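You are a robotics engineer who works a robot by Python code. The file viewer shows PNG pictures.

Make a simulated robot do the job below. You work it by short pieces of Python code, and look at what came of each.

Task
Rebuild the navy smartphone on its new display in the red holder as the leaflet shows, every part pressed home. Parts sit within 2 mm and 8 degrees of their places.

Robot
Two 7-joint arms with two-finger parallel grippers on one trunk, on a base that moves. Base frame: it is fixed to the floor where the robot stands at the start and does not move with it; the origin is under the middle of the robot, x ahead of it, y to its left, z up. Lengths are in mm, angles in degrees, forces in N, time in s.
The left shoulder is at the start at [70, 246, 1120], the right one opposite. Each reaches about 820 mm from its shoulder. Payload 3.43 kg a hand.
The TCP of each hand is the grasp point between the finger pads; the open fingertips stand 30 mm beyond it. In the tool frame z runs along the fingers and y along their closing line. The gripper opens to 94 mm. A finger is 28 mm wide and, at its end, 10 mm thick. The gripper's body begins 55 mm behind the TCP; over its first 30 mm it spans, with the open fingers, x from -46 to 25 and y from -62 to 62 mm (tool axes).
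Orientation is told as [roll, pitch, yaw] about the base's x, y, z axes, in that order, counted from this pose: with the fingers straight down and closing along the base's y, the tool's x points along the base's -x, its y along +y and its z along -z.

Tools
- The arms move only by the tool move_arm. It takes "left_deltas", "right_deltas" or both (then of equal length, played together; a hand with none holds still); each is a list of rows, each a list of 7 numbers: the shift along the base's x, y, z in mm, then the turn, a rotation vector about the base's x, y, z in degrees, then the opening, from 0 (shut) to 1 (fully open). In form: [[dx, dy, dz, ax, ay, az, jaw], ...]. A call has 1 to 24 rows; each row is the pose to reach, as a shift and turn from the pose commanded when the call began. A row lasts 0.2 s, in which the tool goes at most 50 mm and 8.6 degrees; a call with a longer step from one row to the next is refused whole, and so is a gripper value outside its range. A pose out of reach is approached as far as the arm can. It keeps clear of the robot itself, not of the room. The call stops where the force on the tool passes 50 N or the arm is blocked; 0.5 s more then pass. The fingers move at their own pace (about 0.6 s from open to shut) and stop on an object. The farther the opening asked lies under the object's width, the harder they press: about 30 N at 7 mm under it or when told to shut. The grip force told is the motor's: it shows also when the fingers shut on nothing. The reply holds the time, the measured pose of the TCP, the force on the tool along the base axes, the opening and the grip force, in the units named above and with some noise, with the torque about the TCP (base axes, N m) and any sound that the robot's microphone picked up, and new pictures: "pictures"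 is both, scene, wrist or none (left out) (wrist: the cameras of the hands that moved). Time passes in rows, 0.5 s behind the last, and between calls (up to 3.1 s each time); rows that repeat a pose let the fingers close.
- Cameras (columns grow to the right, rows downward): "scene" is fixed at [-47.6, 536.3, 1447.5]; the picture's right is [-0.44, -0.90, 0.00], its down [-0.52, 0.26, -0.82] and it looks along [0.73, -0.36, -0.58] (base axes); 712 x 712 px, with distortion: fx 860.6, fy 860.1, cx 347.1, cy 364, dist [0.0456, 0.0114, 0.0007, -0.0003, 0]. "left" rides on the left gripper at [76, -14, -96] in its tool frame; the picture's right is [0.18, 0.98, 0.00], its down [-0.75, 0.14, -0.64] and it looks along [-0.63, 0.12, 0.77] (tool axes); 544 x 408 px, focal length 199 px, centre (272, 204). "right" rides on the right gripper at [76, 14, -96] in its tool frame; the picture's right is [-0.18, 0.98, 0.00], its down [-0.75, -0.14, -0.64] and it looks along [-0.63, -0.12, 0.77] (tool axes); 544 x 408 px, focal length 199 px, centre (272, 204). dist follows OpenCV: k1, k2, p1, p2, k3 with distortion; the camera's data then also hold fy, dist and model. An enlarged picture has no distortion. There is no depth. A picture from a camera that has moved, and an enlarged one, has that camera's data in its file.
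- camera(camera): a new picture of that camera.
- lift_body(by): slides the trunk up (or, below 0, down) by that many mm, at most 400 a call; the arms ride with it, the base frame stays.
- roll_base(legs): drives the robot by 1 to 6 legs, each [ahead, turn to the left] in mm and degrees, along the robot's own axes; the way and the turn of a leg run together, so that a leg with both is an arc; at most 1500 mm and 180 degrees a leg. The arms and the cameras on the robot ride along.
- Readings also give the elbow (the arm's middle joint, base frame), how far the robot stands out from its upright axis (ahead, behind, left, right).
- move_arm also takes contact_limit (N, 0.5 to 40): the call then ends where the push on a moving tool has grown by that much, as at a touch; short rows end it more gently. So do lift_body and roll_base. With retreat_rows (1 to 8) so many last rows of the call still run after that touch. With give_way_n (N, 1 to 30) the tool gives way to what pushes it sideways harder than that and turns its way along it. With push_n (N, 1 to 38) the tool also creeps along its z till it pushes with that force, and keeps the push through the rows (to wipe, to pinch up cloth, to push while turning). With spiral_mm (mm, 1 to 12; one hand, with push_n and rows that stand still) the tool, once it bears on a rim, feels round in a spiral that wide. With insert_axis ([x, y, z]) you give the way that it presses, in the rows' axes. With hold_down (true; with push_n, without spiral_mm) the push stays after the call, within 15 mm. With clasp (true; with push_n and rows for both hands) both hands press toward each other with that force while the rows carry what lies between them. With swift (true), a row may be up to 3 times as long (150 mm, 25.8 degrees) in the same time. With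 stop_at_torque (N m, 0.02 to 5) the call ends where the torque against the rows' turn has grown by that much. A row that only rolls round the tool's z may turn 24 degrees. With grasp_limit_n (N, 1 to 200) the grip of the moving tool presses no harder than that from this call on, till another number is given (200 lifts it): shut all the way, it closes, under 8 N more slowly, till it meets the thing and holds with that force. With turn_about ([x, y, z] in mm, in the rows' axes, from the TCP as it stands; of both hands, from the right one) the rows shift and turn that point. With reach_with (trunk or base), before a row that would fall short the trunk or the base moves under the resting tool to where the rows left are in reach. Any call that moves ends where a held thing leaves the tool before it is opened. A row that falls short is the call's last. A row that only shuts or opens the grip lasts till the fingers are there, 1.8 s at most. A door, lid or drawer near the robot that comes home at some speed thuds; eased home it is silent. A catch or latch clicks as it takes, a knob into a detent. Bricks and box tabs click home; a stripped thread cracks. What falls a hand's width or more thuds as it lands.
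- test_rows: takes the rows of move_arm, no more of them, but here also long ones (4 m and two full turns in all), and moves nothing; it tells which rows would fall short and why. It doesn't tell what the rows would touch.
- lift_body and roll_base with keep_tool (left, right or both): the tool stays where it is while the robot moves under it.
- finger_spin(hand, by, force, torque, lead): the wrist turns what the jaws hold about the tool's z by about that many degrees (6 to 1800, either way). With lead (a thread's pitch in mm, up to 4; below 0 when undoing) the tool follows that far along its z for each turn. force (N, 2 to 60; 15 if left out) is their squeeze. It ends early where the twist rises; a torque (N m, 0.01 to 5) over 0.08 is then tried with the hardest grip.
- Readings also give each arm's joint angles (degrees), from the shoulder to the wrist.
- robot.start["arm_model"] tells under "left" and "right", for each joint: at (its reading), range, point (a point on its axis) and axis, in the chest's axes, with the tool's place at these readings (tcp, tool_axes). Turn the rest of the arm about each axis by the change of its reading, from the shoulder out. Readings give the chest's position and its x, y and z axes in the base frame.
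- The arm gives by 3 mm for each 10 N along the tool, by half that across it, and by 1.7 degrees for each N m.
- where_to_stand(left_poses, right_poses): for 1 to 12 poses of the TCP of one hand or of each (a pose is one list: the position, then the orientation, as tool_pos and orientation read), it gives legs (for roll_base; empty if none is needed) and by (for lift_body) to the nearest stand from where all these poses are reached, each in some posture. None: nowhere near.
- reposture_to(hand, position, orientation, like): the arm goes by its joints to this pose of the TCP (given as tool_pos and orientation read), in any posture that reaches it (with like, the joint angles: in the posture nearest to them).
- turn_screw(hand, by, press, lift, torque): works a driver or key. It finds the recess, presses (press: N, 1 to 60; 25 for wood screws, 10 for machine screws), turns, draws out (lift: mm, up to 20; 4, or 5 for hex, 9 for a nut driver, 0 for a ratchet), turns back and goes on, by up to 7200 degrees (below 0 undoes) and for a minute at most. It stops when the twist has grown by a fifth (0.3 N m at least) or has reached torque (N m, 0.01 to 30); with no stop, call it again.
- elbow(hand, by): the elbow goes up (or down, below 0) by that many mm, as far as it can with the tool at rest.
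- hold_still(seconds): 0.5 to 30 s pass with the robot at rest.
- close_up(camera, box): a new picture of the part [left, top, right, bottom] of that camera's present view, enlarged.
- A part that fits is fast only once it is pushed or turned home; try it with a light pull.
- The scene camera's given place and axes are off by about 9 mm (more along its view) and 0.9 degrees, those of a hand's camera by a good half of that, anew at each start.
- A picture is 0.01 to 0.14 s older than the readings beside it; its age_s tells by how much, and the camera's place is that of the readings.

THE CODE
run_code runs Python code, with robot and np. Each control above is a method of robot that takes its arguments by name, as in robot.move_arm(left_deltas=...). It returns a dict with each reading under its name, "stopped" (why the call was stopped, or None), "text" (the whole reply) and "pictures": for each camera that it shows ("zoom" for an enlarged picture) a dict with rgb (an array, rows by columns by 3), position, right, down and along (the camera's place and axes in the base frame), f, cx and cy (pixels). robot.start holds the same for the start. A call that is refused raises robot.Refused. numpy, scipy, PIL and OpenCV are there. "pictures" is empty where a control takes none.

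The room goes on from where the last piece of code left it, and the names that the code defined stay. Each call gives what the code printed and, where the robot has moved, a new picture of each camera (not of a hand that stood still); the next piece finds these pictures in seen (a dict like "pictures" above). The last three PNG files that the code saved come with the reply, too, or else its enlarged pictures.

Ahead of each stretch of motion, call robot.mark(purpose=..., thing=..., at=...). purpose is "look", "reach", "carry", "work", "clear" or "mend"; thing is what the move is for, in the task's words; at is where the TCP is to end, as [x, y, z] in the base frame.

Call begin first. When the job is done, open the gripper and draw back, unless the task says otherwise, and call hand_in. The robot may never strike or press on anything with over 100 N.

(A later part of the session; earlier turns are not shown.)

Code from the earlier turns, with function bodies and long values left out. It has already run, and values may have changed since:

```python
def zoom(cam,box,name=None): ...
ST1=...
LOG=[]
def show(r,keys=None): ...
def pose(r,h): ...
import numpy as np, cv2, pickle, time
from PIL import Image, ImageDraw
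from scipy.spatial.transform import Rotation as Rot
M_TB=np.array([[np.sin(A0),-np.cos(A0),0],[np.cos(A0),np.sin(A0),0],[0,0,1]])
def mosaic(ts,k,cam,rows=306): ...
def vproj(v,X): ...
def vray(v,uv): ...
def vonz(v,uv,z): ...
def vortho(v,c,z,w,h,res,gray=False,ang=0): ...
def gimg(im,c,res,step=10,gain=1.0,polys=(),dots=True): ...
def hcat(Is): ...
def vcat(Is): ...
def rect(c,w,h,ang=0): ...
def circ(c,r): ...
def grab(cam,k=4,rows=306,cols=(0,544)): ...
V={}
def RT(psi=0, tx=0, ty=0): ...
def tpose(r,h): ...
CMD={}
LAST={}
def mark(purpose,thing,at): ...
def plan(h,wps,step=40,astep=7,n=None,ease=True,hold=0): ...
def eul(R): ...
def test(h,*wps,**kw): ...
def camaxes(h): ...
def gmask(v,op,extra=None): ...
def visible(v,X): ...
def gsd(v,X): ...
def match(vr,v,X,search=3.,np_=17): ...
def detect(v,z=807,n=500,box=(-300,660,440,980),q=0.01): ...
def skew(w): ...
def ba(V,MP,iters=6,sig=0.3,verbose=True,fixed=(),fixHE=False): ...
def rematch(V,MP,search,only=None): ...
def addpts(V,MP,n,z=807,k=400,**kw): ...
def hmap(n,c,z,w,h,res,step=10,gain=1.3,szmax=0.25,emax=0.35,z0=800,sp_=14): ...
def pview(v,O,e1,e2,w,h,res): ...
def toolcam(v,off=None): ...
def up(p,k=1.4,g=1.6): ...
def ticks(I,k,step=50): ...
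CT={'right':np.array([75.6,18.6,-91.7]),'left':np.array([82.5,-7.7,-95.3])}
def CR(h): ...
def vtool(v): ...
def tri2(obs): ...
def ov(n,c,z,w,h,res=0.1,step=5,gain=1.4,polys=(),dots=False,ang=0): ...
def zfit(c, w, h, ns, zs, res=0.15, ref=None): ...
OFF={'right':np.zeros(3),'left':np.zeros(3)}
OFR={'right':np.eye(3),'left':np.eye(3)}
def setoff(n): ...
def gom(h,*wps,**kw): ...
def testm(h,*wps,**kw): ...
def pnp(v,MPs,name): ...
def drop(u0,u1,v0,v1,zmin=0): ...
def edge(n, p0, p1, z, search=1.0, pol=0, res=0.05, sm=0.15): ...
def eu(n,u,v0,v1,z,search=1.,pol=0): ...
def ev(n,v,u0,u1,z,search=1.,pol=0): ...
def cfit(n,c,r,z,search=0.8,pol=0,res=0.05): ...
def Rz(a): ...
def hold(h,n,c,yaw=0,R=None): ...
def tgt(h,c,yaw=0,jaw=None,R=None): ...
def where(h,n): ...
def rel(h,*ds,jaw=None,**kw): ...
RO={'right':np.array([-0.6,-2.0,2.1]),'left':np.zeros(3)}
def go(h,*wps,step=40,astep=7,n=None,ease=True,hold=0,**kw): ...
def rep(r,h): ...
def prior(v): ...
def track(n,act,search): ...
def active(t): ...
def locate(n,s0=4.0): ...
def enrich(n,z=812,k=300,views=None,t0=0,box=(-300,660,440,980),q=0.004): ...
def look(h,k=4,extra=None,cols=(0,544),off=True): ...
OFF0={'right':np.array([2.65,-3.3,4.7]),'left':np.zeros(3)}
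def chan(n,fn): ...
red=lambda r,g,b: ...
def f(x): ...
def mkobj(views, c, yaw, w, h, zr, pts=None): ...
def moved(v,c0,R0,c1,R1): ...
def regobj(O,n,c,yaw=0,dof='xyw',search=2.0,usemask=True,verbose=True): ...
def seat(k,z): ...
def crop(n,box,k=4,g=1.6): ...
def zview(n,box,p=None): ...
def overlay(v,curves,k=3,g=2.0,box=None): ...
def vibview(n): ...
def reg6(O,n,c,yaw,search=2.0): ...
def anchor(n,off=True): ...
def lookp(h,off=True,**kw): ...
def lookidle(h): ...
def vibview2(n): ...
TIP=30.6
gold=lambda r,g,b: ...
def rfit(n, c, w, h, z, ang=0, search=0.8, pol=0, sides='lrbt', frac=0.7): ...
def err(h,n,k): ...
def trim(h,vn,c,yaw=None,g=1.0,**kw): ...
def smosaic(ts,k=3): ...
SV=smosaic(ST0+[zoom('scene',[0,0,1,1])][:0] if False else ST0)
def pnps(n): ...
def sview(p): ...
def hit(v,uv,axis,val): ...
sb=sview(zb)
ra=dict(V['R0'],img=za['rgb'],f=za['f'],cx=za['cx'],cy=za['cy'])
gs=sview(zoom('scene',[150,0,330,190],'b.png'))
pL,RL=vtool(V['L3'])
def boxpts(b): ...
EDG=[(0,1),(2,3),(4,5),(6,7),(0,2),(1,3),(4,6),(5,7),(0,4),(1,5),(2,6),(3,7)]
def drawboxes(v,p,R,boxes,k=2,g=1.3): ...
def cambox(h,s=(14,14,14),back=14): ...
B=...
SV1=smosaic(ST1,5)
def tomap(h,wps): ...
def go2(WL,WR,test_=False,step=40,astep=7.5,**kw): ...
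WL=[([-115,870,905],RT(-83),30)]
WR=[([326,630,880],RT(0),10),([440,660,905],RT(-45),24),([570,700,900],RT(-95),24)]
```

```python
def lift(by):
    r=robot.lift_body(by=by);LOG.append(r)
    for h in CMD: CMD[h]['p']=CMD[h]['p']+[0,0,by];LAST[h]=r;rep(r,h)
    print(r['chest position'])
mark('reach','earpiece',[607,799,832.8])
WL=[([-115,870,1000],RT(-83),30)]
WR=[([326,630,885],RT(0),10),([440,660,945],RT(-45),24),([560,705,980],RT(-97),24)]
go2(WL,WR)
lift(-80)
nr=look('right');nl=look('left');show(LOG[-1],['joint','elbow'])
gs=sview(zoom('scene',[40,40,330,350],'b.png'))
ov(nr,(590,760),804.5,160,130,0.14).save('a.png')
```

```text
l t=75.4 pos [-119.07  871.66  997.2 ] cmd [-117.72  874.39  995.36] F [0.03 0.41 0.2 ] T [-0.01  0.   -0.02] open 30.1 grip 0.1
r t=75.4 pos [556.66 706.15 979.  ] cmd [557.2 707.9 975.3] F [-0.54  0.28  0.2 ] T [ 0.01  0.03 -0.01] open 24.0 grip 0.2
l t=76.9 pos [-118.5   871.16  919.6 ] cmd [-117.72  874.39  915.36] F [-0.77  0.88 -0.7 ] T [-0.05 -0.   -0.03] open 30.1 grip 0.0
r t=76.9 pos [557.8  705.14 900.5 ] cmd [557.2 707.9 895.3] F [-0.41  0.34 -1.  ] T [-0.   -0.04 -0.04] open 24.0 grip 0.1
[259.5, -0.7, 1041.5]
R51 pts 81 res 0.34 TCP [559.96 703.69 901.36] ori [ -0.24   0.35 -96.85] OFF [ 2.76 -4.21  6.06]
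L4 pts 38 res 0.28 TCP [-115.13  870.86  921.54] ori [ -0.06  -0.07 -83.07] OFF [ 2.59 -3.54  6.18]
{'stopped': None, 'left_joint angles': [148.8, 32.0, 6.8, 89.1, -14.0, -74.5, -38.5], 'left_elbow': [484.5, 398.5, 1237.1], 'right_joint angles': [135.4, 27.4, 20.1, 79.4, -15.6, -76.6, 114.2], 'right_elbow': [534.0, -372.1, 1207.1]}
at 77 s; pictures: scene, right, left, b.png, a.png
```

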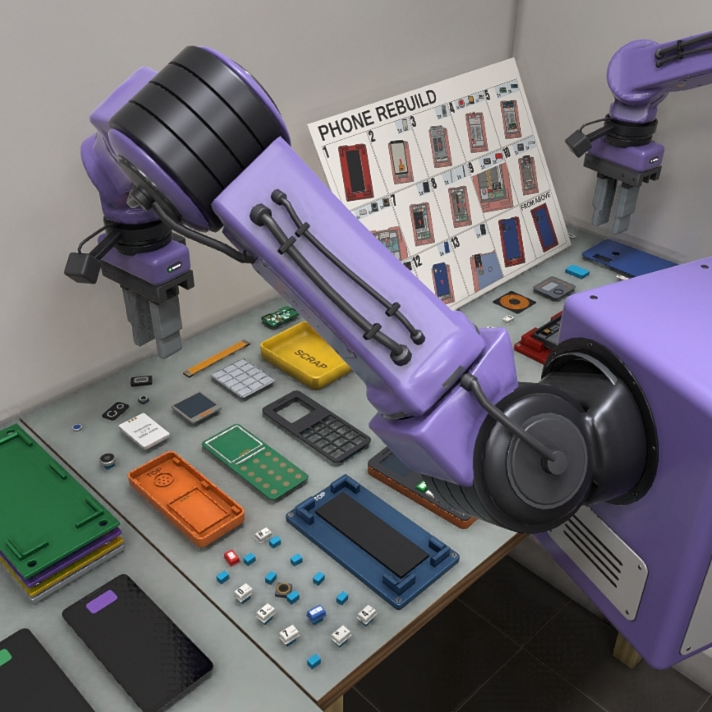

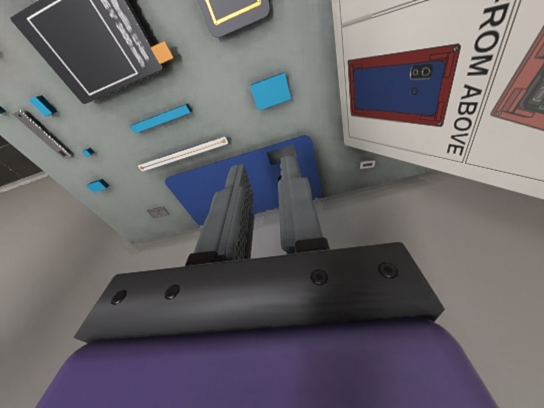

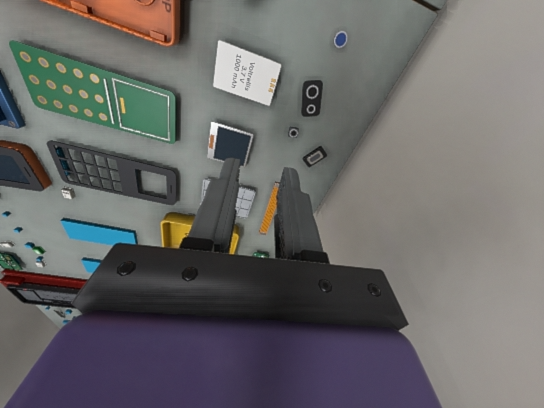

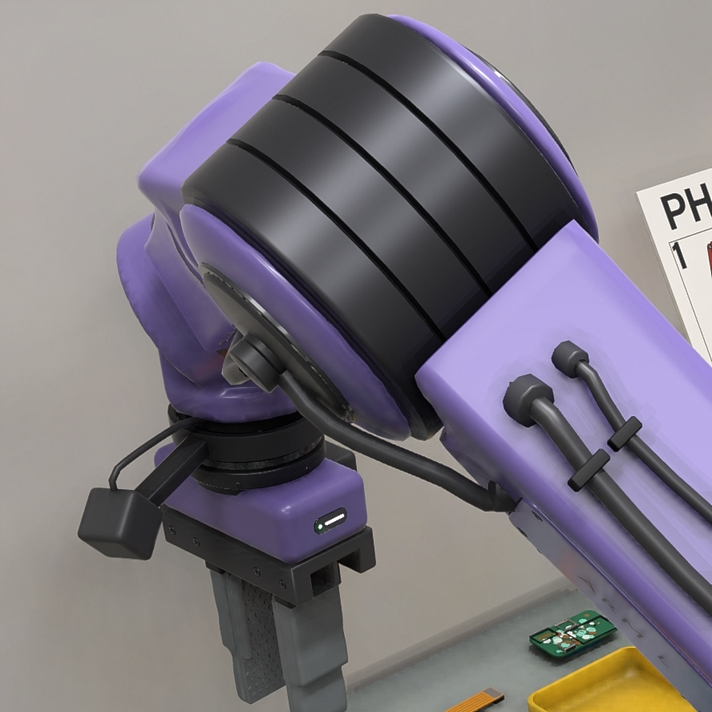

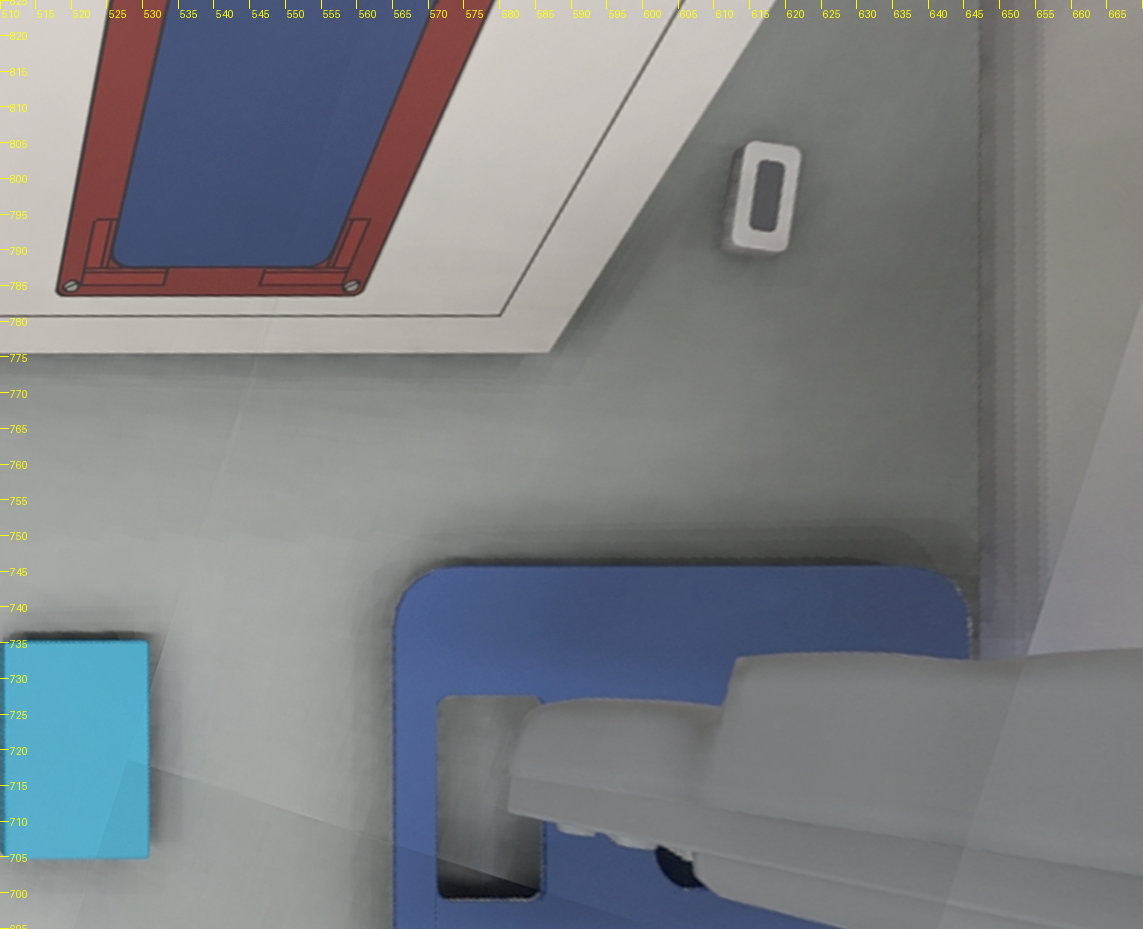

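```python
gl=sview(zoom('scene',[60,150,220,370]));gr=sview(zoom('scene',[555,25,712,245]))
def ring(r,z,n=32): t=np.linspace(0,2*np.pi,n);return np.c_[r*np.cos(t),r*np.sin(t),np.full(n,z)]
def dm(v,nn,o):
    p,R=vtool(V[nn])
    B=[(((-14,14),(o/2,o/2+10),(5,30)),(0,255,0)),(((-14,14),(-o/2-10,-o/2),(5,30)),(0,255,0)),(((-24,24),(-47.5,47.5),(-75,-55)),(255,255,0)),(((-46,-24),(-25,25),(-85,-60)),(255,0,0))]
    I=drawboxes(v,p,R,B,k=1.6,g=1.6);d=ImageDraw.Draw(I)
    for r,z in((38,-120),(45,-190)): d.line([tuple(a) for a in vproj(v,p+ring(r,z)@R.T)*1.6],fill=(0,255,255))
    return I
hcat([dm(gl,nl,30),dm(gr,nr,24)]).save('a.png')
```

```text
at 77 s; pictures: none, as the robot has not moved
```

View /workdir/runs/start0/a.png

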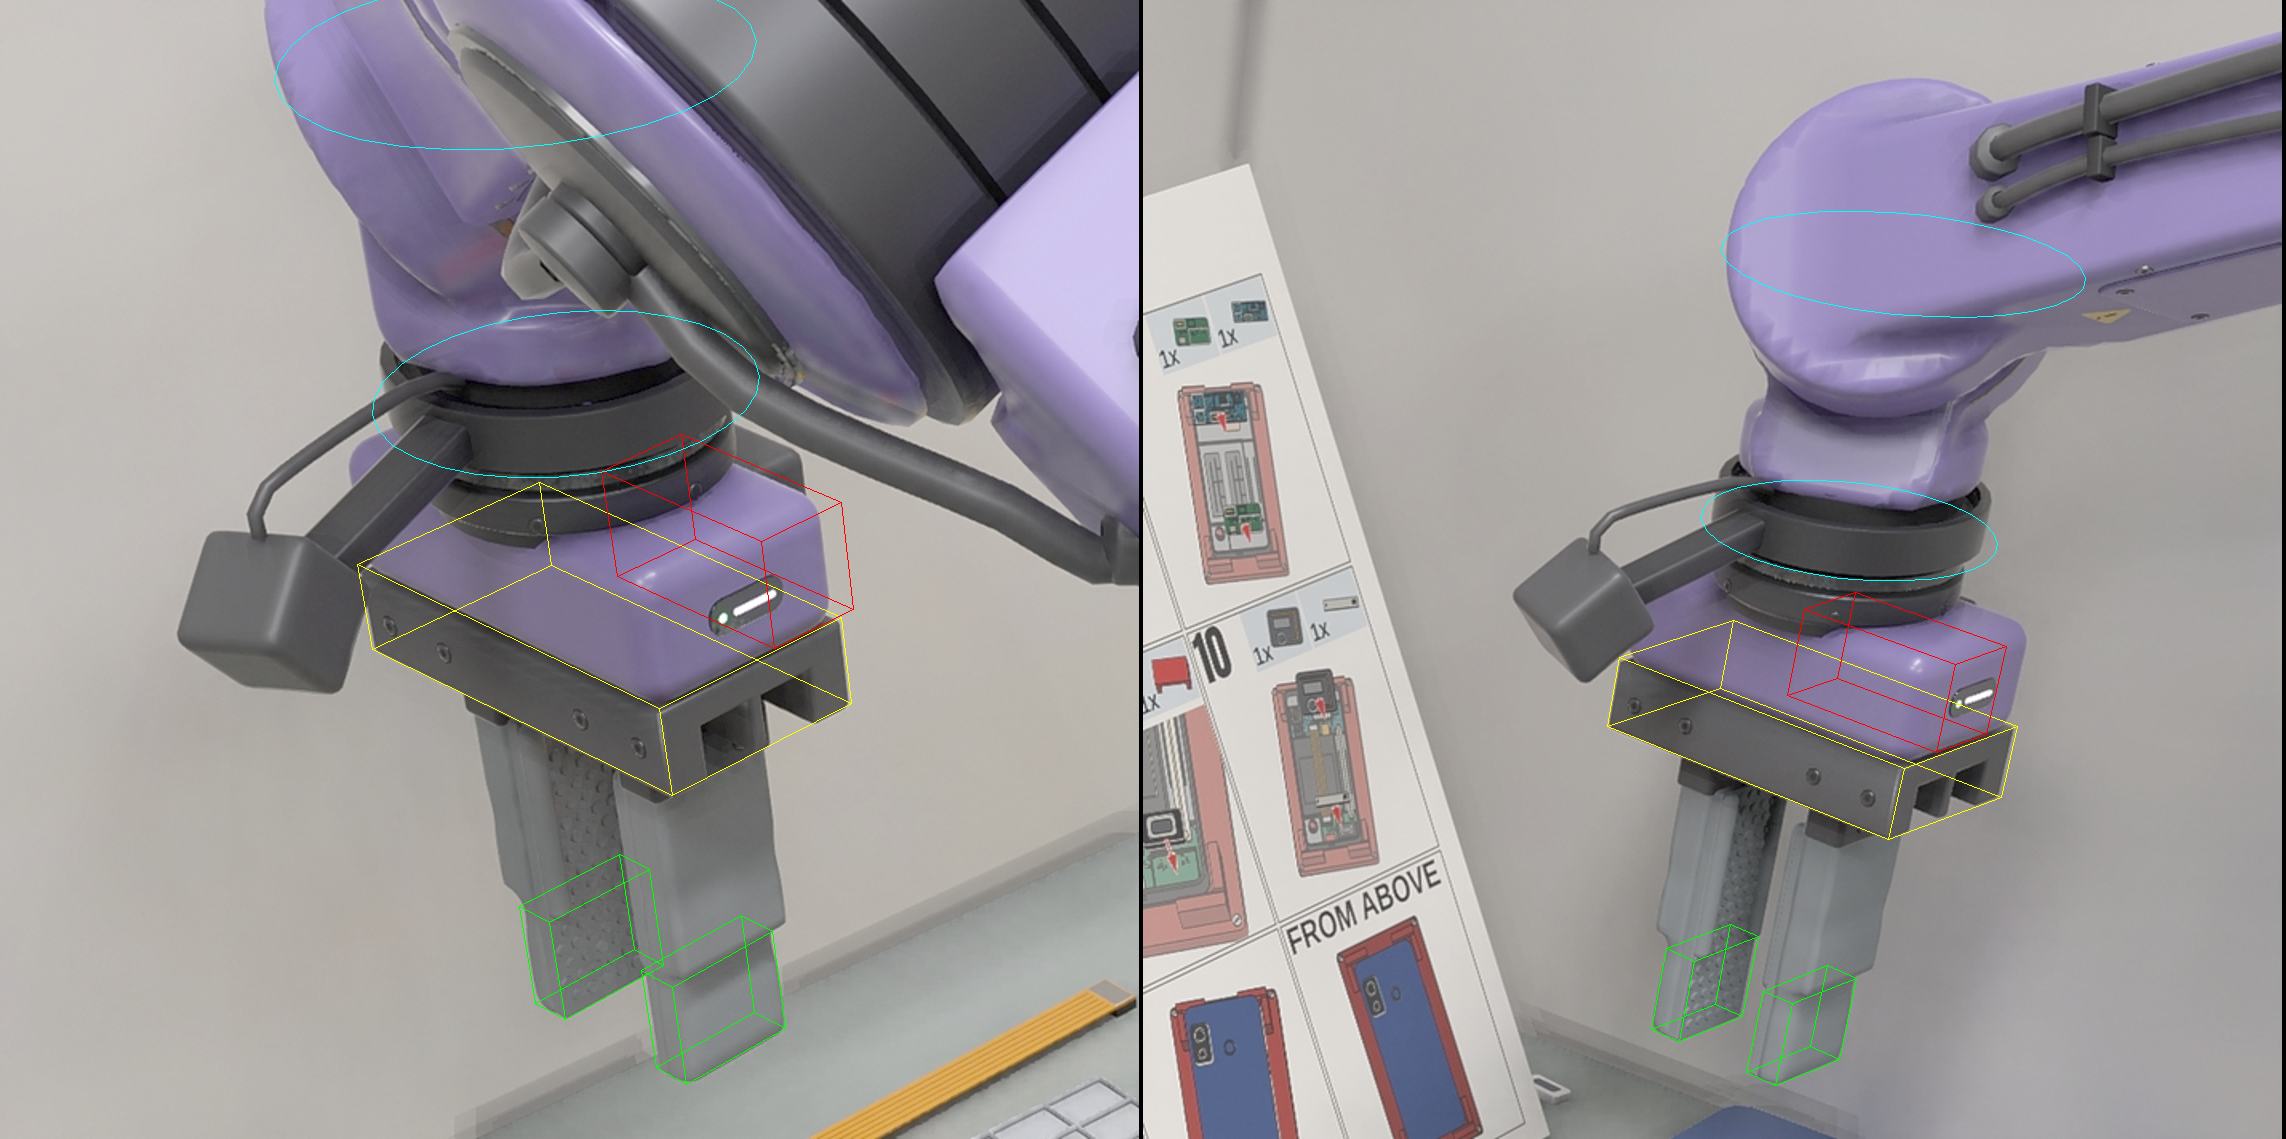

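```python
V['S']=SV1;V['S']['cam']='scene'
dark=lambda r,g,b:255-(r+g+b)/3
obs=[]
for a in('R51','R1','R2','S'):
    q=rfit(a,(617.3,797.7),3.7,9.6,804.5,-7,0.9,-1,frac=0.6);print(a,q);obs.append((a,[q[0],q[1],804.5]))
print(tri2(obs))
# leaflet right edge: rectify on the leaflet's plane
up_=np.array([0,np.sin(np.radians(30)),np.cos(np.radians(30))])
Is=[]
for a in('R51','R2','S'):
    im=pview(V[a],np.array([578,775.3,803.5])+up_*75,[1,0,0],-up_,44,160,0.2);Is.append(gimg(im,(578,75),0.2,10,1.0,dots=False))
# wall: rectify on the plane u=656
Js=[]
for a,v in(('R0',V['R0']),('R1',V['R1']),('R2',V['R2']),('S',sb)):
    if a=='R0': v=ra
    im=pview(v,[656,430,80],[0,1,0],[0,0,-1],200,160,0.6);Js.append(gimg(im,(430,80),0.6,20,1.5,dots=False))
hcat(Is+[vcat(Js[:2]),vcat(Js[2:])]).save('a.png');del V['S']
```

```text
R51 [617.4  797.59   3.92   9.95  -8.79]
R1 [617.51 798.22   3.75   9.62 -10.06]
R2 [617.4  797.97   3.61   9.63  -7.62]
S [618.24 798.03   3.99   9.6   -7.62]
(array([616.87, 797.31, 805.29]), array([0.02, 0.04, 0.03, 0.07]))
at 77 s; pictures: a.png
```

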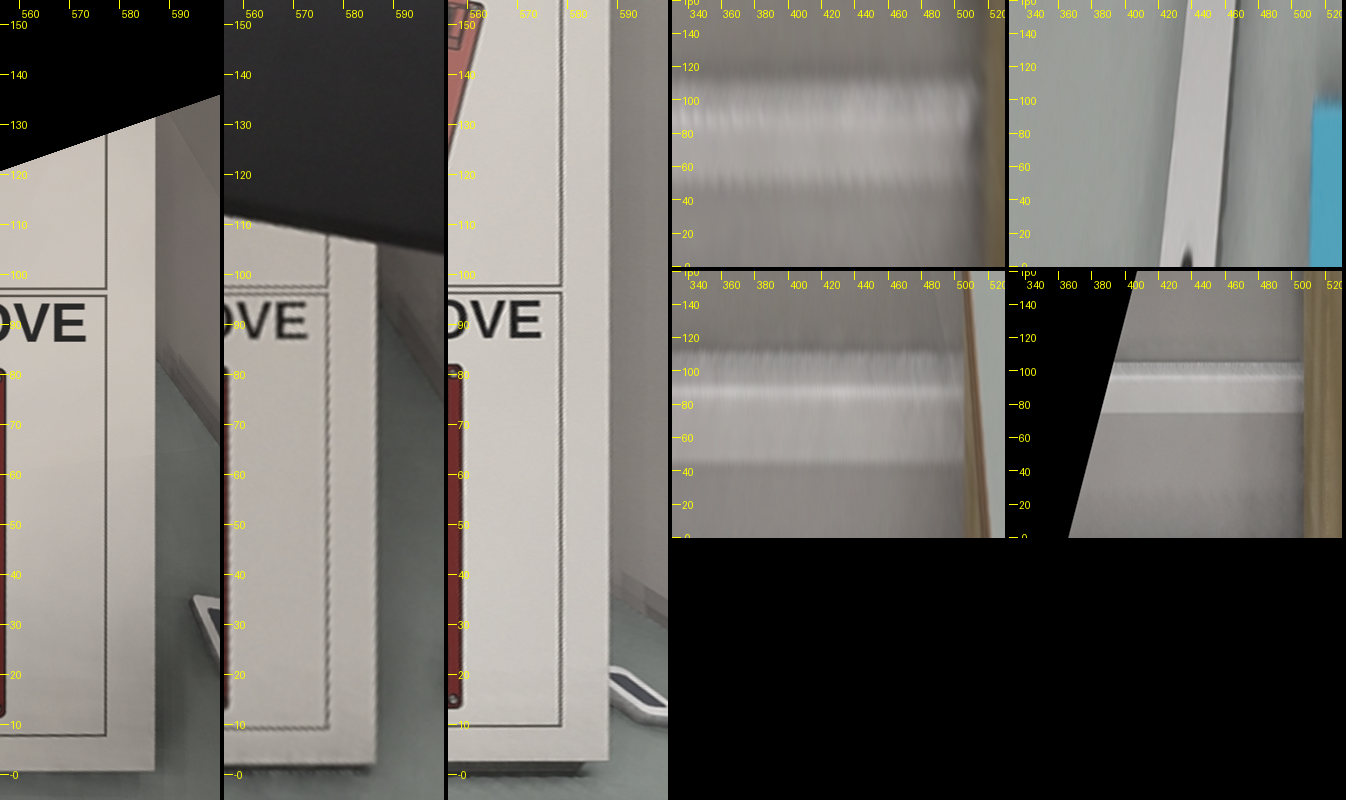

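```python
def surf(b,st=4):
    g=[np.linspace(a,c,max(2,int((c-a)/st)+1)) for a,c in b];P=np.array(np.meshgrid(*g)).reshape(3,-1).T
    on=sum((np.isclose(P[:,i],b[i][0])|np.isclose(P[:,i],b[i][1])).astype(int) for i in range(3));return P[on>=1]
def handpts(h,o):
    D={}
    D['tips']=np.vstack([surf(((-14,14),(o/2,o/2+10),(6,TIP)),3),surf(((-14,14),(-o/2-10,-o/2),(6,TIP)),3)])
    D['fing']=np.vstack([surf(((-14,14),(o/2,o/2+15),(-70,6))),surf(((-14,14),(-o/2-15,-o/2),(-70,6)))])
    D['body']=np.vstack([surf(((-24,24),(-47.5,47.5),(-75,-55)),3),surf(((-25,25),(-48,48),(-102,-75)))])
    D['block']=surf(((-46,-24),(-15,15),(-95,-60)))
    D['ring']=np.vstack([ring(38,z) for z in(-105,-120,-135,-150)]);D['wrist']=np.vstack([ring(49,z) for z in(-180,-200,-220)])
    D['cam']=np.array([76,14 if h=='right' else -14,-96])+surf(((-13,13),(-13,13),(-25,0)),6)@camaxes(h).T
    return D
def clear(h,p,R,o,det=False):
    out={}
    for k,P in handpts(h,o).items():
        X=p+P@R.T
        dl=np.hypot(np.maximum(X[:,0]-587,0),np.maximum((775.3+(X[:,2]-805.3)*0.577-X[:,1])*0.866,0))
        ins=(X[:,0]<587)&(775.3+(X[:,2]-805.3)*0.577<X[:,1]);dl[ins]=-np.minimum(587-X[ins,0],(X[ins,1]-775.3-(X[ins,2]-805.3)*0.577)*0.866)
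        dl[(X[:,0]<160)|(X[:,2]>1070)]=99
        out[k]=(round((659-X[:,0]).min(),1),round(dl.min(),1),round((978-X[:,1]).min(),1))
    return out if det else min(min(v) for v in out.values())
EP=np.array([616.87,797.31,802.3]);res=[]
for psi in(-102,-106,-109,-112):
  for ty in(0,1,1.5,2,2.5):
    for tx in(-2,-1,0):
      for xo in(-9,-10):
        R=RT(psi,tx,ty)
        if R[0,2]<-1e-6: R=RT(psi,tx,-ty)
        p=EP-R@[xo,0,TIP];low=(p+handpts('right',21)['tips']@R.T)[:,2].min();p[2]+=802.5-low
        hp=[(p+R@[xo,s*7.5,TIP])[2]-802.3 for s in(-1,1)]
        res.append((clear('right',p,R,21),psi,ty,tx,xo,np.round(hp,2),p,R))
res.sort(key=lambda r:-r[0])
for r in res[:8]: print(r[:7],r[7][:,2])
print(clear('right',res[0][6],res[0][7],21,True))
```

```text
(np.float64(1.8), -102, 0, -2, -9, array([0.65, 1.18]), array([607.84, 798.14, 833.8 ])) [ 0.01  0.03 -1.  ]
(np.float64(0.8), -102, 0, -2, -10, array([0.65, 1.18]), array([606.87, 798.34, 833.8 ])) [ 0.01  0.03 -1.  ]
(np.float64(0.3), -102, 1, -2, -9, array([1.06, 1.58]), array([607.32, 798.25, 834.04])) [ 0.02  0.03 -1.  ]
(np.float64(-0.1), -102, 0, -1, -9, array([0.43, 0.69]), array([607.96, 798.66, 833.45])) [ 0.    0.02 -1.  ]
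(np.float64(-0.3), -102, 0, -1, -10, array([0.43, 0.69]), array([606.98, 798.87, 833.45])) [ 0.    0.02 -1.  ]
(np.float64(-0.4), -102, 1, -2, -10, array([1.07, 1.6 ]), array([606.35, 798.46, 834.04])) [ 0.02  0.03 -1.  ]
(np.float64(-0.4), -102, 1.5, -2, -9, array([1.26, 1.78]), array([607.06, 798.3 , 834.15])) [ 0.03  0.03 -1.  ]
(np.float64(-0.7), -102, 2, -2, -9, array([1.46, 1.98]), array([606.81, 798.36, 834.27])) [ 0.04  0.03 -1.  ]
{'tips': (np.float64(33.0), np.float64(3.0), np.float64(155.9)), 'fing': (np.float64(32.1), np.float64(4.3), np.float64(151.8)), 'body': (np.float64(17.3), np.float64(1.8), np.float64(130.3)), 'block': (np.float64(3.5), np.float64(50.4), np.float64(172.2)), 'ring': (np.float64(14.1), np.float64(20.9), np.float64(145.5)), 'wrist': (np.float64(3.7), np.float64(50.1), np.float64(137.1)), 'cam': (np.float64(109.2), np.float64(2.1), np.float64(132.0))}
at 77 s; pictures: none, as the robot has not moved
```

```python
res=[]
for psi in(-98,-100,-102,-104,-106):
  for ty in(0,0.7,1.4):
    for tx in(-2,-1.3,-0.7,0):
      for o in(30,36,42,46):
        R=RT(psi,tx,ty)
        if R[0,2]<-1e-6: R=RT(psi,tx,-ty)
        yo=o/2-10.3
        p=EP-R@[-9.2,yo,TIP];T=p+handpts('right',o)['tips']@R.T;p[2]+=802.55-T[:,2].min()
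        hp=(p+R@[-9.2,o/2,TIP])[2]-802.3
        if hp>1.5: continue
        res.append((min(clear('right',p,R,o),T[:,1].min()-746),psi,ty,tx,o,round(hp,2),p,R))
res.sort(key=lambda r:-r[0])
for r in res[:8]: print(r[:7],r[7][:,2])
print({k:tuple(map(float,v)) for k,v in clear('right',res[0][6],res[0][7],res[0][4],True).items()})
```

```text
(np.float64(3.0), -106, 0, -0.7, 46, np.float64(0.93), array([604.42, 787.28, 833.55])) [ 0.    0.01 -1.  ]
(np.float64(2.6), -106, 0, 0, 46, np.float64(0.25), array([604.53, 787.64, 833.15])) [ 0.  0. -1.]
(np.float64(2.3), -104, 0, 0, 46, np.float64(0.25), array([604.87, 787.21, 833.15])) [ 0.  0. -1.]
(np.float64(2.1), -104, 0, -0.7, 46, np.float64(0.93), array([604.78, 786.85, 833.55])) [ 0.    0.01 -1.  ]
(np.float64(2.0), -106, 0.7, -0.7, 46, np.float64(1.22), array([604.07, 787.38, 833.72])) [ 0.02  0.01 -1.  ]
(np.float64(1.7), -102, 0, -0.7, 46, np.float64(0.93), array([605.15, 786.44, 833.55])) [ 0.    0.01 -1.  ]
(np.float64(1.6), -102, 0, -0.7, 42, np.float64(0.89), array([605.57, 788.39, 833.53])) [ 0.    0.01 -1.  ]
(np.float64(1.5), -102, 0, -1.3, 42, np.float64(1.43), array([605.5 , 788.08, 833.85])) [ 0.    0.02 -1.  ]
{'tips': (31.9, 3.8, 154.8), 'fing': (30.6, 10.2, 150.3), 'body': (17.6, 3.0, 138.6), 'block': (6.4, 52.3, 183.6), 'ring': (16.9, 26.7, 154.1), 'wrist': (6.2, 55.1, 144.0), 'cam': (109.4, 4.9, 134.3)}
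at 77 s; pictures: none, as the robot has not moved
```

```python
RG=RT(-105,-0.7,0);o=45
PG=EP-RG@[-9.2,o/2-10.3,TIP];T=PG+handpts('right',o)['tips']@RG.T;PG[2]+=802.55-T[:,2].min();print(PG,T[:,1].min())
def pathclear(h,W,**kw):
    rows,_=plan(h,tomap(h,W),**kw);c=CMD[h];out=[]
    for r in rows:
        p=c['p']+M_TB@r[:3]+OFF[h];R=OFR[h]@Rot.from_rotvec(np.radians(M_TB@r[3:6])).as_matrix()@c['R'];out.append(float(clear(h,p,R,r[6]*94)))
    return out
W=[([598,762,872],RG,o),(PG+[-1,-2,12],RG,o)]
print(pathclear('right',W,step=15));testm('right',*W,(PG,),step=15)
gom('right',*W,step=15,contact_limit=3)
n=look('right');p,R=vtool(V[n]);print({k:tuple(map(float,v)) for k,v in clear('right',p,R,o,True).items()});show(LAST['right'],['right_joint'])
ov(n,(605,790),805.3,80,70,0.1,polys=[(rect(EP,8,15.2,-7.7),(0,255,0))]).save('a.png');zoom('scene',[500,20,700,270],'b.png')
```

```text
[604.73 787.55 833.54] 752.6037088249191
[41.9, 34.5, 27.5, 21.3, 12.2, 5.4, 6.2, 6.7, 3.9]
10 every row is in reach
r t=81.9 pos [600.72 788.35 841.9 ] cmd [600.97 789.76 839.48] F [-0.73  0.97 -0.1 ] T [-0.03 -0.05  0.04] open 44.9 grip 0.1
R52 pts 18 res 0.46 TCP [603.62 787.1  846.11] ori [   0.15    0.7  -104.89] OFF [ 2.65 -2.66  6.63]
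{'tips': (33.3, 8.9, 155.6), 'fing': (32.2, 8.8, 151.0), 'body': (19.3, 3.1, 138.9), 'block': (7.4, 54.9, 183.2), 'ring': (18.0, 32.7, 154.2), 'wrist': (7.5, 60.9, 144.1), 'cam': (111.2, 12.4, 136.1)}
{'stopped': None, 'right_joint angles': [108.6, 16.9, 23.6, 39.2, -4.3, -86.4, 113.2]}
at 82 s; pictures: scene, right, a.png, b.png
```

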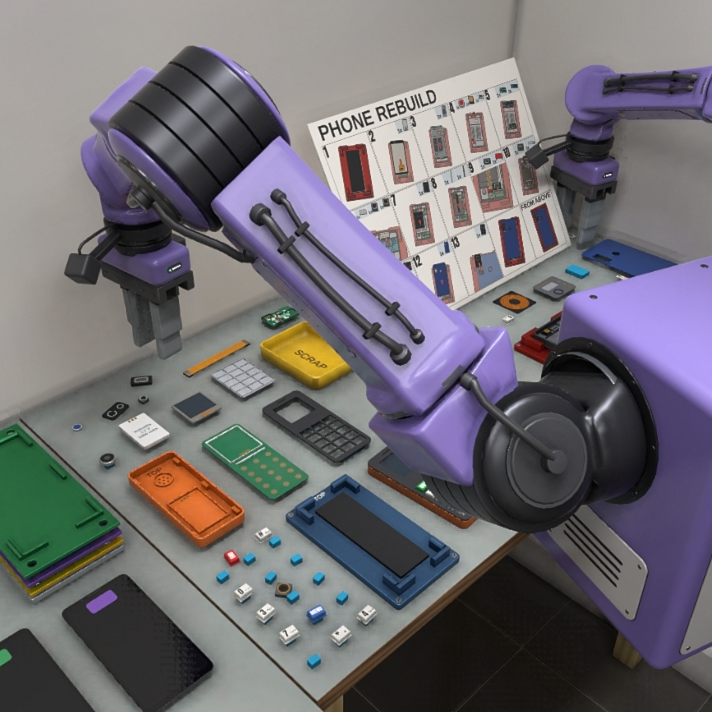

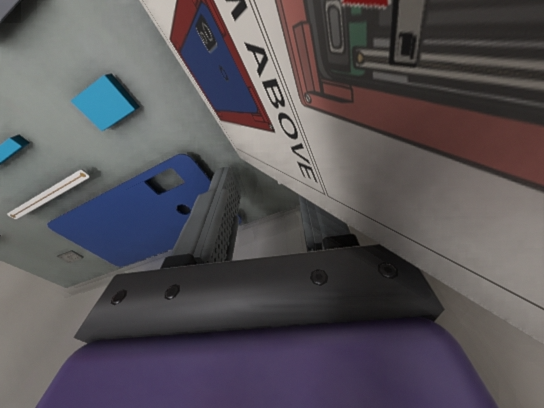

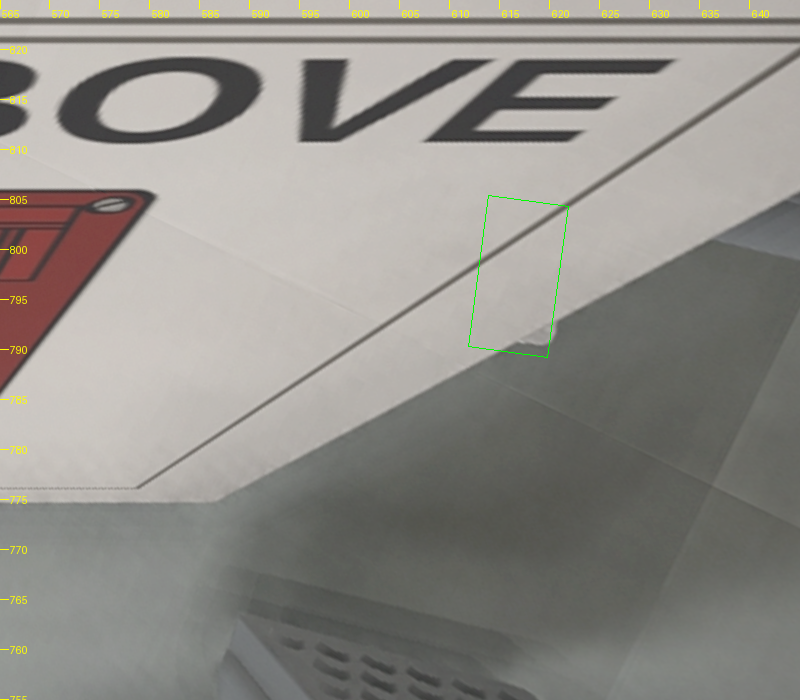

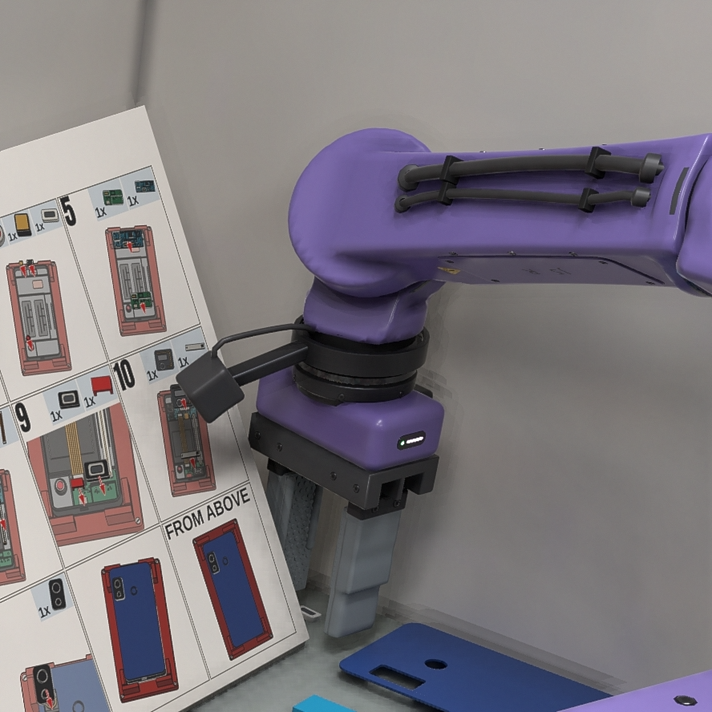

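```python
enrich('R51',808,300,box=(480,650,500,772),views=['R1','R2','R0','R3','R7','R43','R39'])
print(locate('R52'));p,R=vtool(V['R52']);print(p,eul(R))
g=V['R52'];print(ev(g,790.3,617.8,619.3,805.1,1.2,1),eu(g,620.5,791.3,792.3,805.1,1.0,-1))
Image.new('RGB',(8,8)).save('a.png')
gs=sview(zoom('scene',[545,180,625,260]))
B=[(((-14,14),(22.45,32.45),(5,30)),(0,255,0)),(((-14,14),(-32.45,-22.45),(5,30)),(0,255,0)),(((-24,24),(-47.5,47.5),(-75,-55)),(255,255,0))]
drawboxes(gs,p,R,B,k=1.5,g=1.5).save('a.png')
```

```text
added 21
(34, np.float64(0.5331584678931905))
[603.47 786.24 845.54] [   0.26    0.67 -104.85]
789.7333 620.3291
at 82 s; pictures: a.png
```

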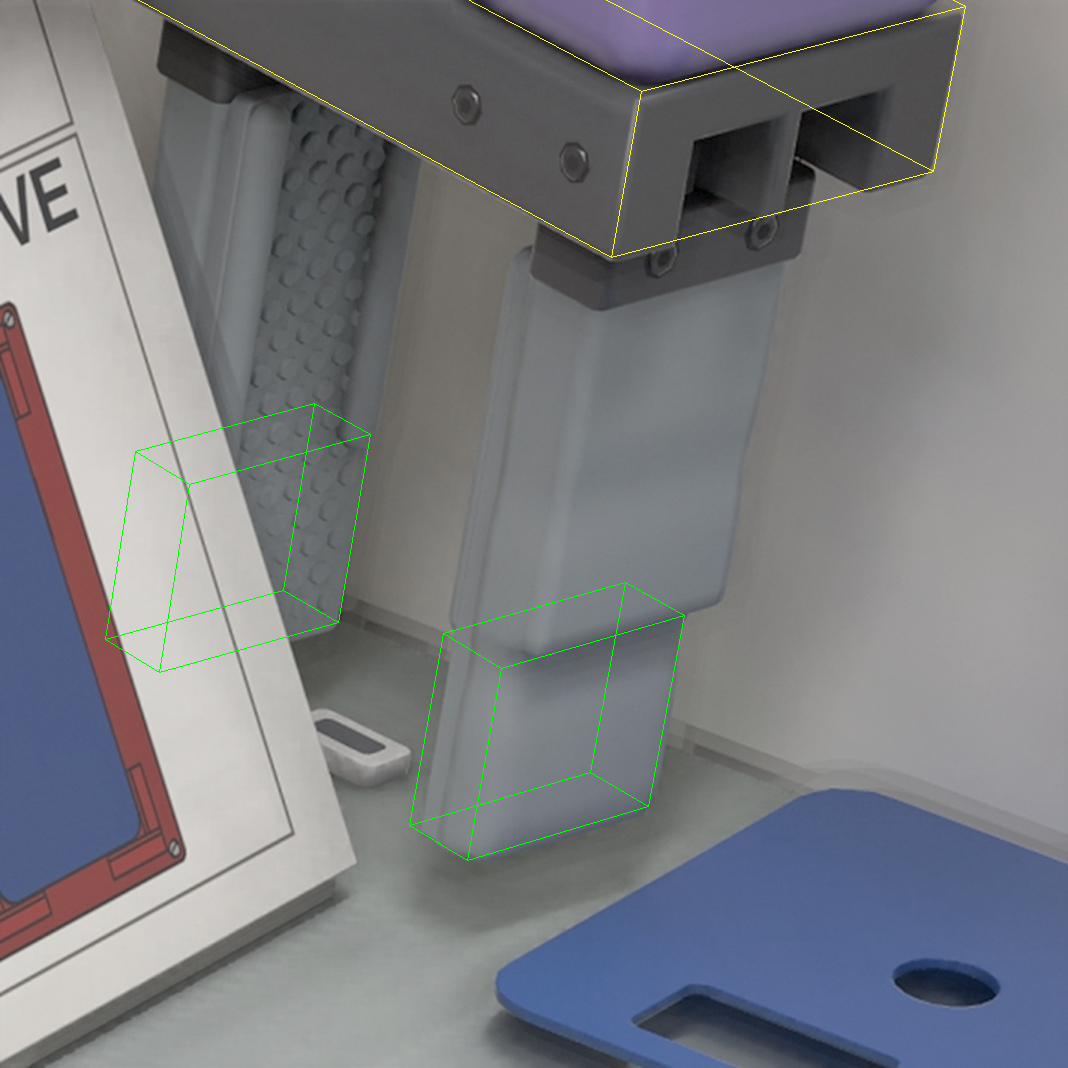

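```python
setoff('R52');TIP=30.6
gom('right',(PG+[0,-0.3,5],RG,o),(PG+[0,-0.3,-1.6],RG,o),n=7,ease=False,contact_limit=2.5)
n=look('right');p,R=vtool(V[n]);T=p+handpts('right',o)['tips']@R.T;print(T[:,2].min(),R.T@(EP-p))
gs=sview(zoom('scene',[545,180,625,260]))
drawboxes(gs,p,R,B,k=1.5,g=1.5).save('a.png')
```

```text
r t=84.2 pos [601.35 788.36 830.8 ] cmd [602.23 790.76 828.7 ] F [0.34 0.41 0.4 ] T [-0.   -0.01  0.02] open 44.9 grip 0.0
    ["stopped in row 7 (right hand): the force on the tool changed by as much as was asked; the commanded pose now lies on the row's line, as far along as the tool got"]
R53 pts 17 res 1.10 TCP [604.49 786.26 832.87] ori [   0.38    0.65 -104.8 ] OFF [ 2.27 -4.51  4.17]
801.8055024281258 [-8.94 13.5  30.78]
at 84 s; pictures: scene, right, a.png
```

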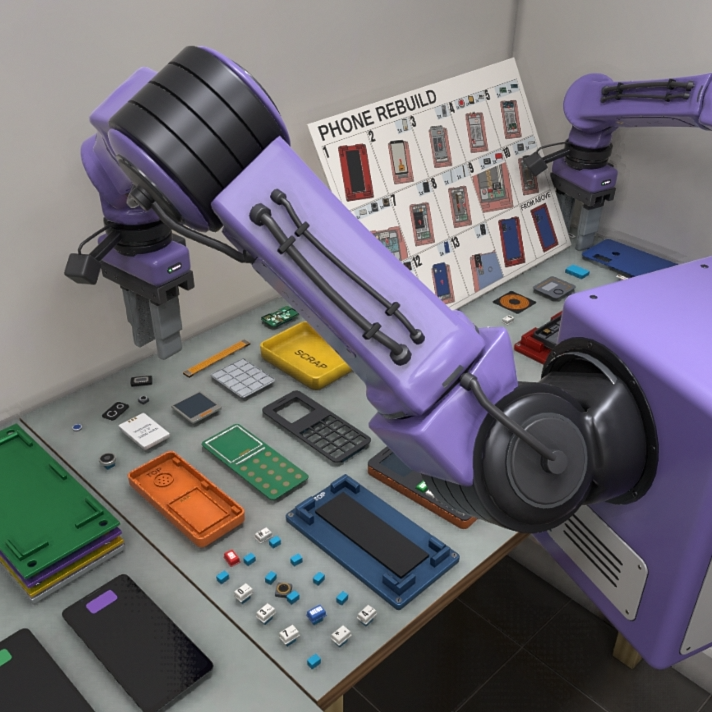

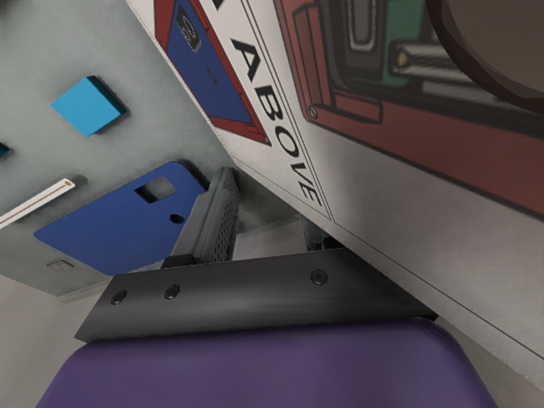

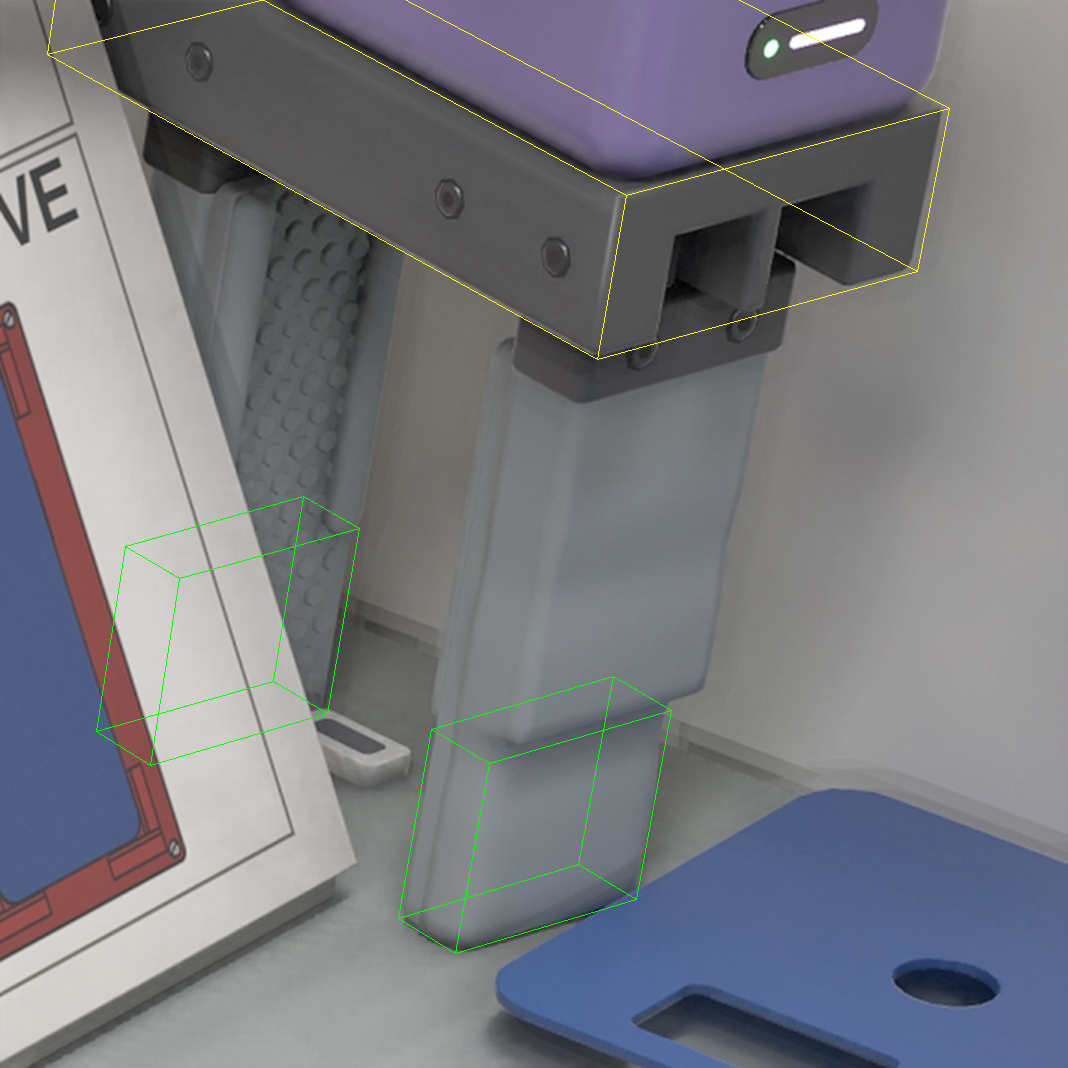

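```python
go('right',(CMD['right']['p']+[0,0,0.6],None,43),(None,None,6),n=5,ease=False,hold=1,grasp_limit_n=10)
drop(605,630,780,815)
n=look('right');p,R=vtool(V[n])
gs=sview(zoom('scene',[545,180,625,260]));Image.fromarray(gs['img']).save('b.png')
ov(n,(608,785),805.2,50,50,0.06,gain=1.8).save('a.png')
```

```text
r t=87.5 pos [601.69 788.77 830.9 ] cmd [602.23 790.76 829.3 ] F [-0.37 -0.83 -0.8 ] T [ 0.01 -0.03 -0.01] open 14.8 grip 8.0
R54 pts 17 res 1.07 TCP [604.73 786.36 832.79] ori [   0.16    0.48 -104.98] OFF [ 2.5  -4.41  3.49]
at 88 s; pictures: scene, right, b.png, a.png
```

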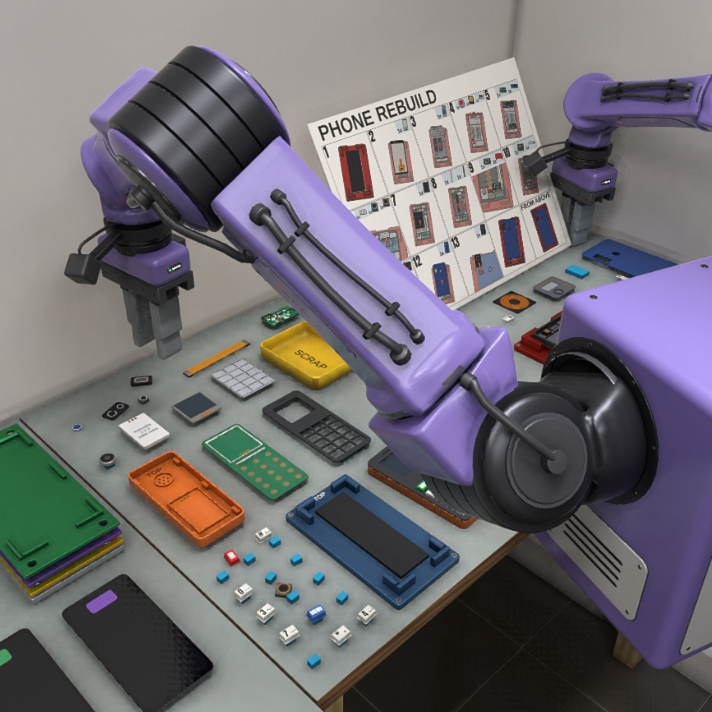

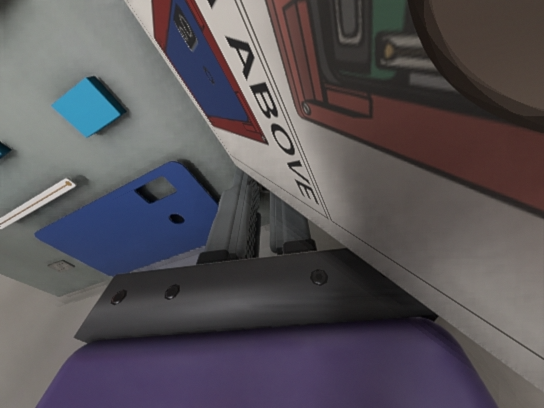

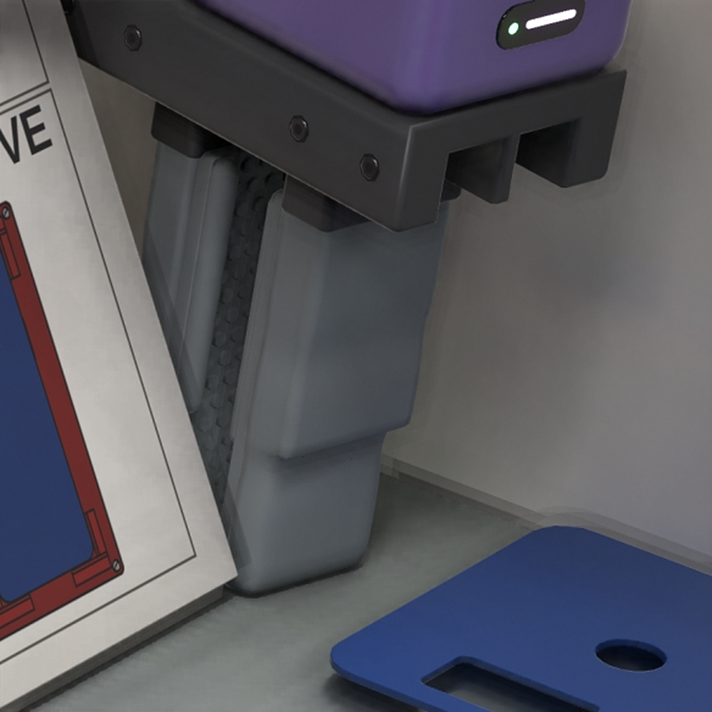

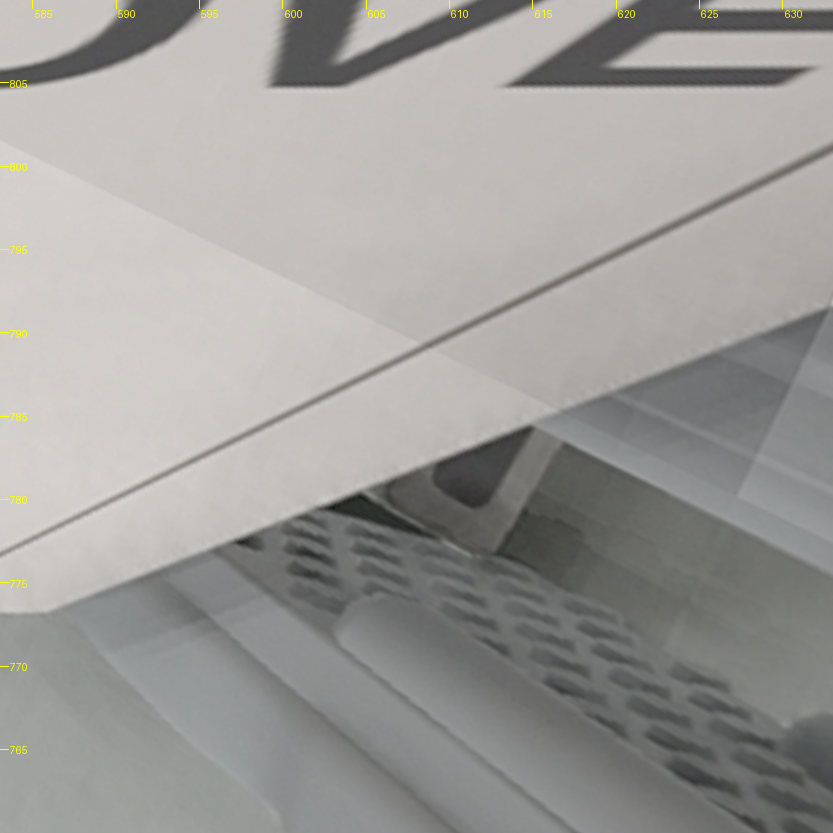

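```python
OFF['right']=np.array([2.5,-4.2,5.5])
mark('carry','earpiece',[335,562,850.5])
W=[([604,781,846],RG,None),([592,750,868],RT(-100),None)]
print(pathclear('right',[(w[0],w[1],15) for w in W],step=12))
gom('right',*W,step=12)
lift(80)
n=look('right')
t=toolcam(V[n],CT['right']);im=pview(t,[0,0,27.6],[0,-1,0],[1,0,0],36,36,0.05);gimg(im,(0,0),0.05,2,1.6,dots=False).save('a.png')
```

```text
[1.7, 4.9, 3.6, 4.1, 12.7, 18.1]
r t=89.3 pos [590.52 752.13 863.1 ] cmd [589.5 754.2 862.5] F [ 0.63  0.32 -0.1 ] T [0.   0.04 0.  ] open 14.8 grip 8.1
l t=90.8 pos [-118.42  873.02  997.  ] cmd [-117.72  874.39  995.36] F [-0.66 -0.1   0.4 ] T [-0.04  0.01 -0.03] open 30.1 grip 0.1
r t=90.8 pos [588.77 753.54 943.4 ] cmd [589.5 754.2 942.5] F [ 0.91  0.54 -0.5 ] T [-0.03 -0.01  0.  ] open 14.8 grip 8.0
[260.6, 0.4, 1118.2]
R55 pts 95 res 0.28 TCP [592.36 750.85 946.06] ori [  -0.47   -0.02 -100.21] OFF [ 2.86 -3.35  3.56]
at 91 s; pictures: scene, right, left, a.png
```

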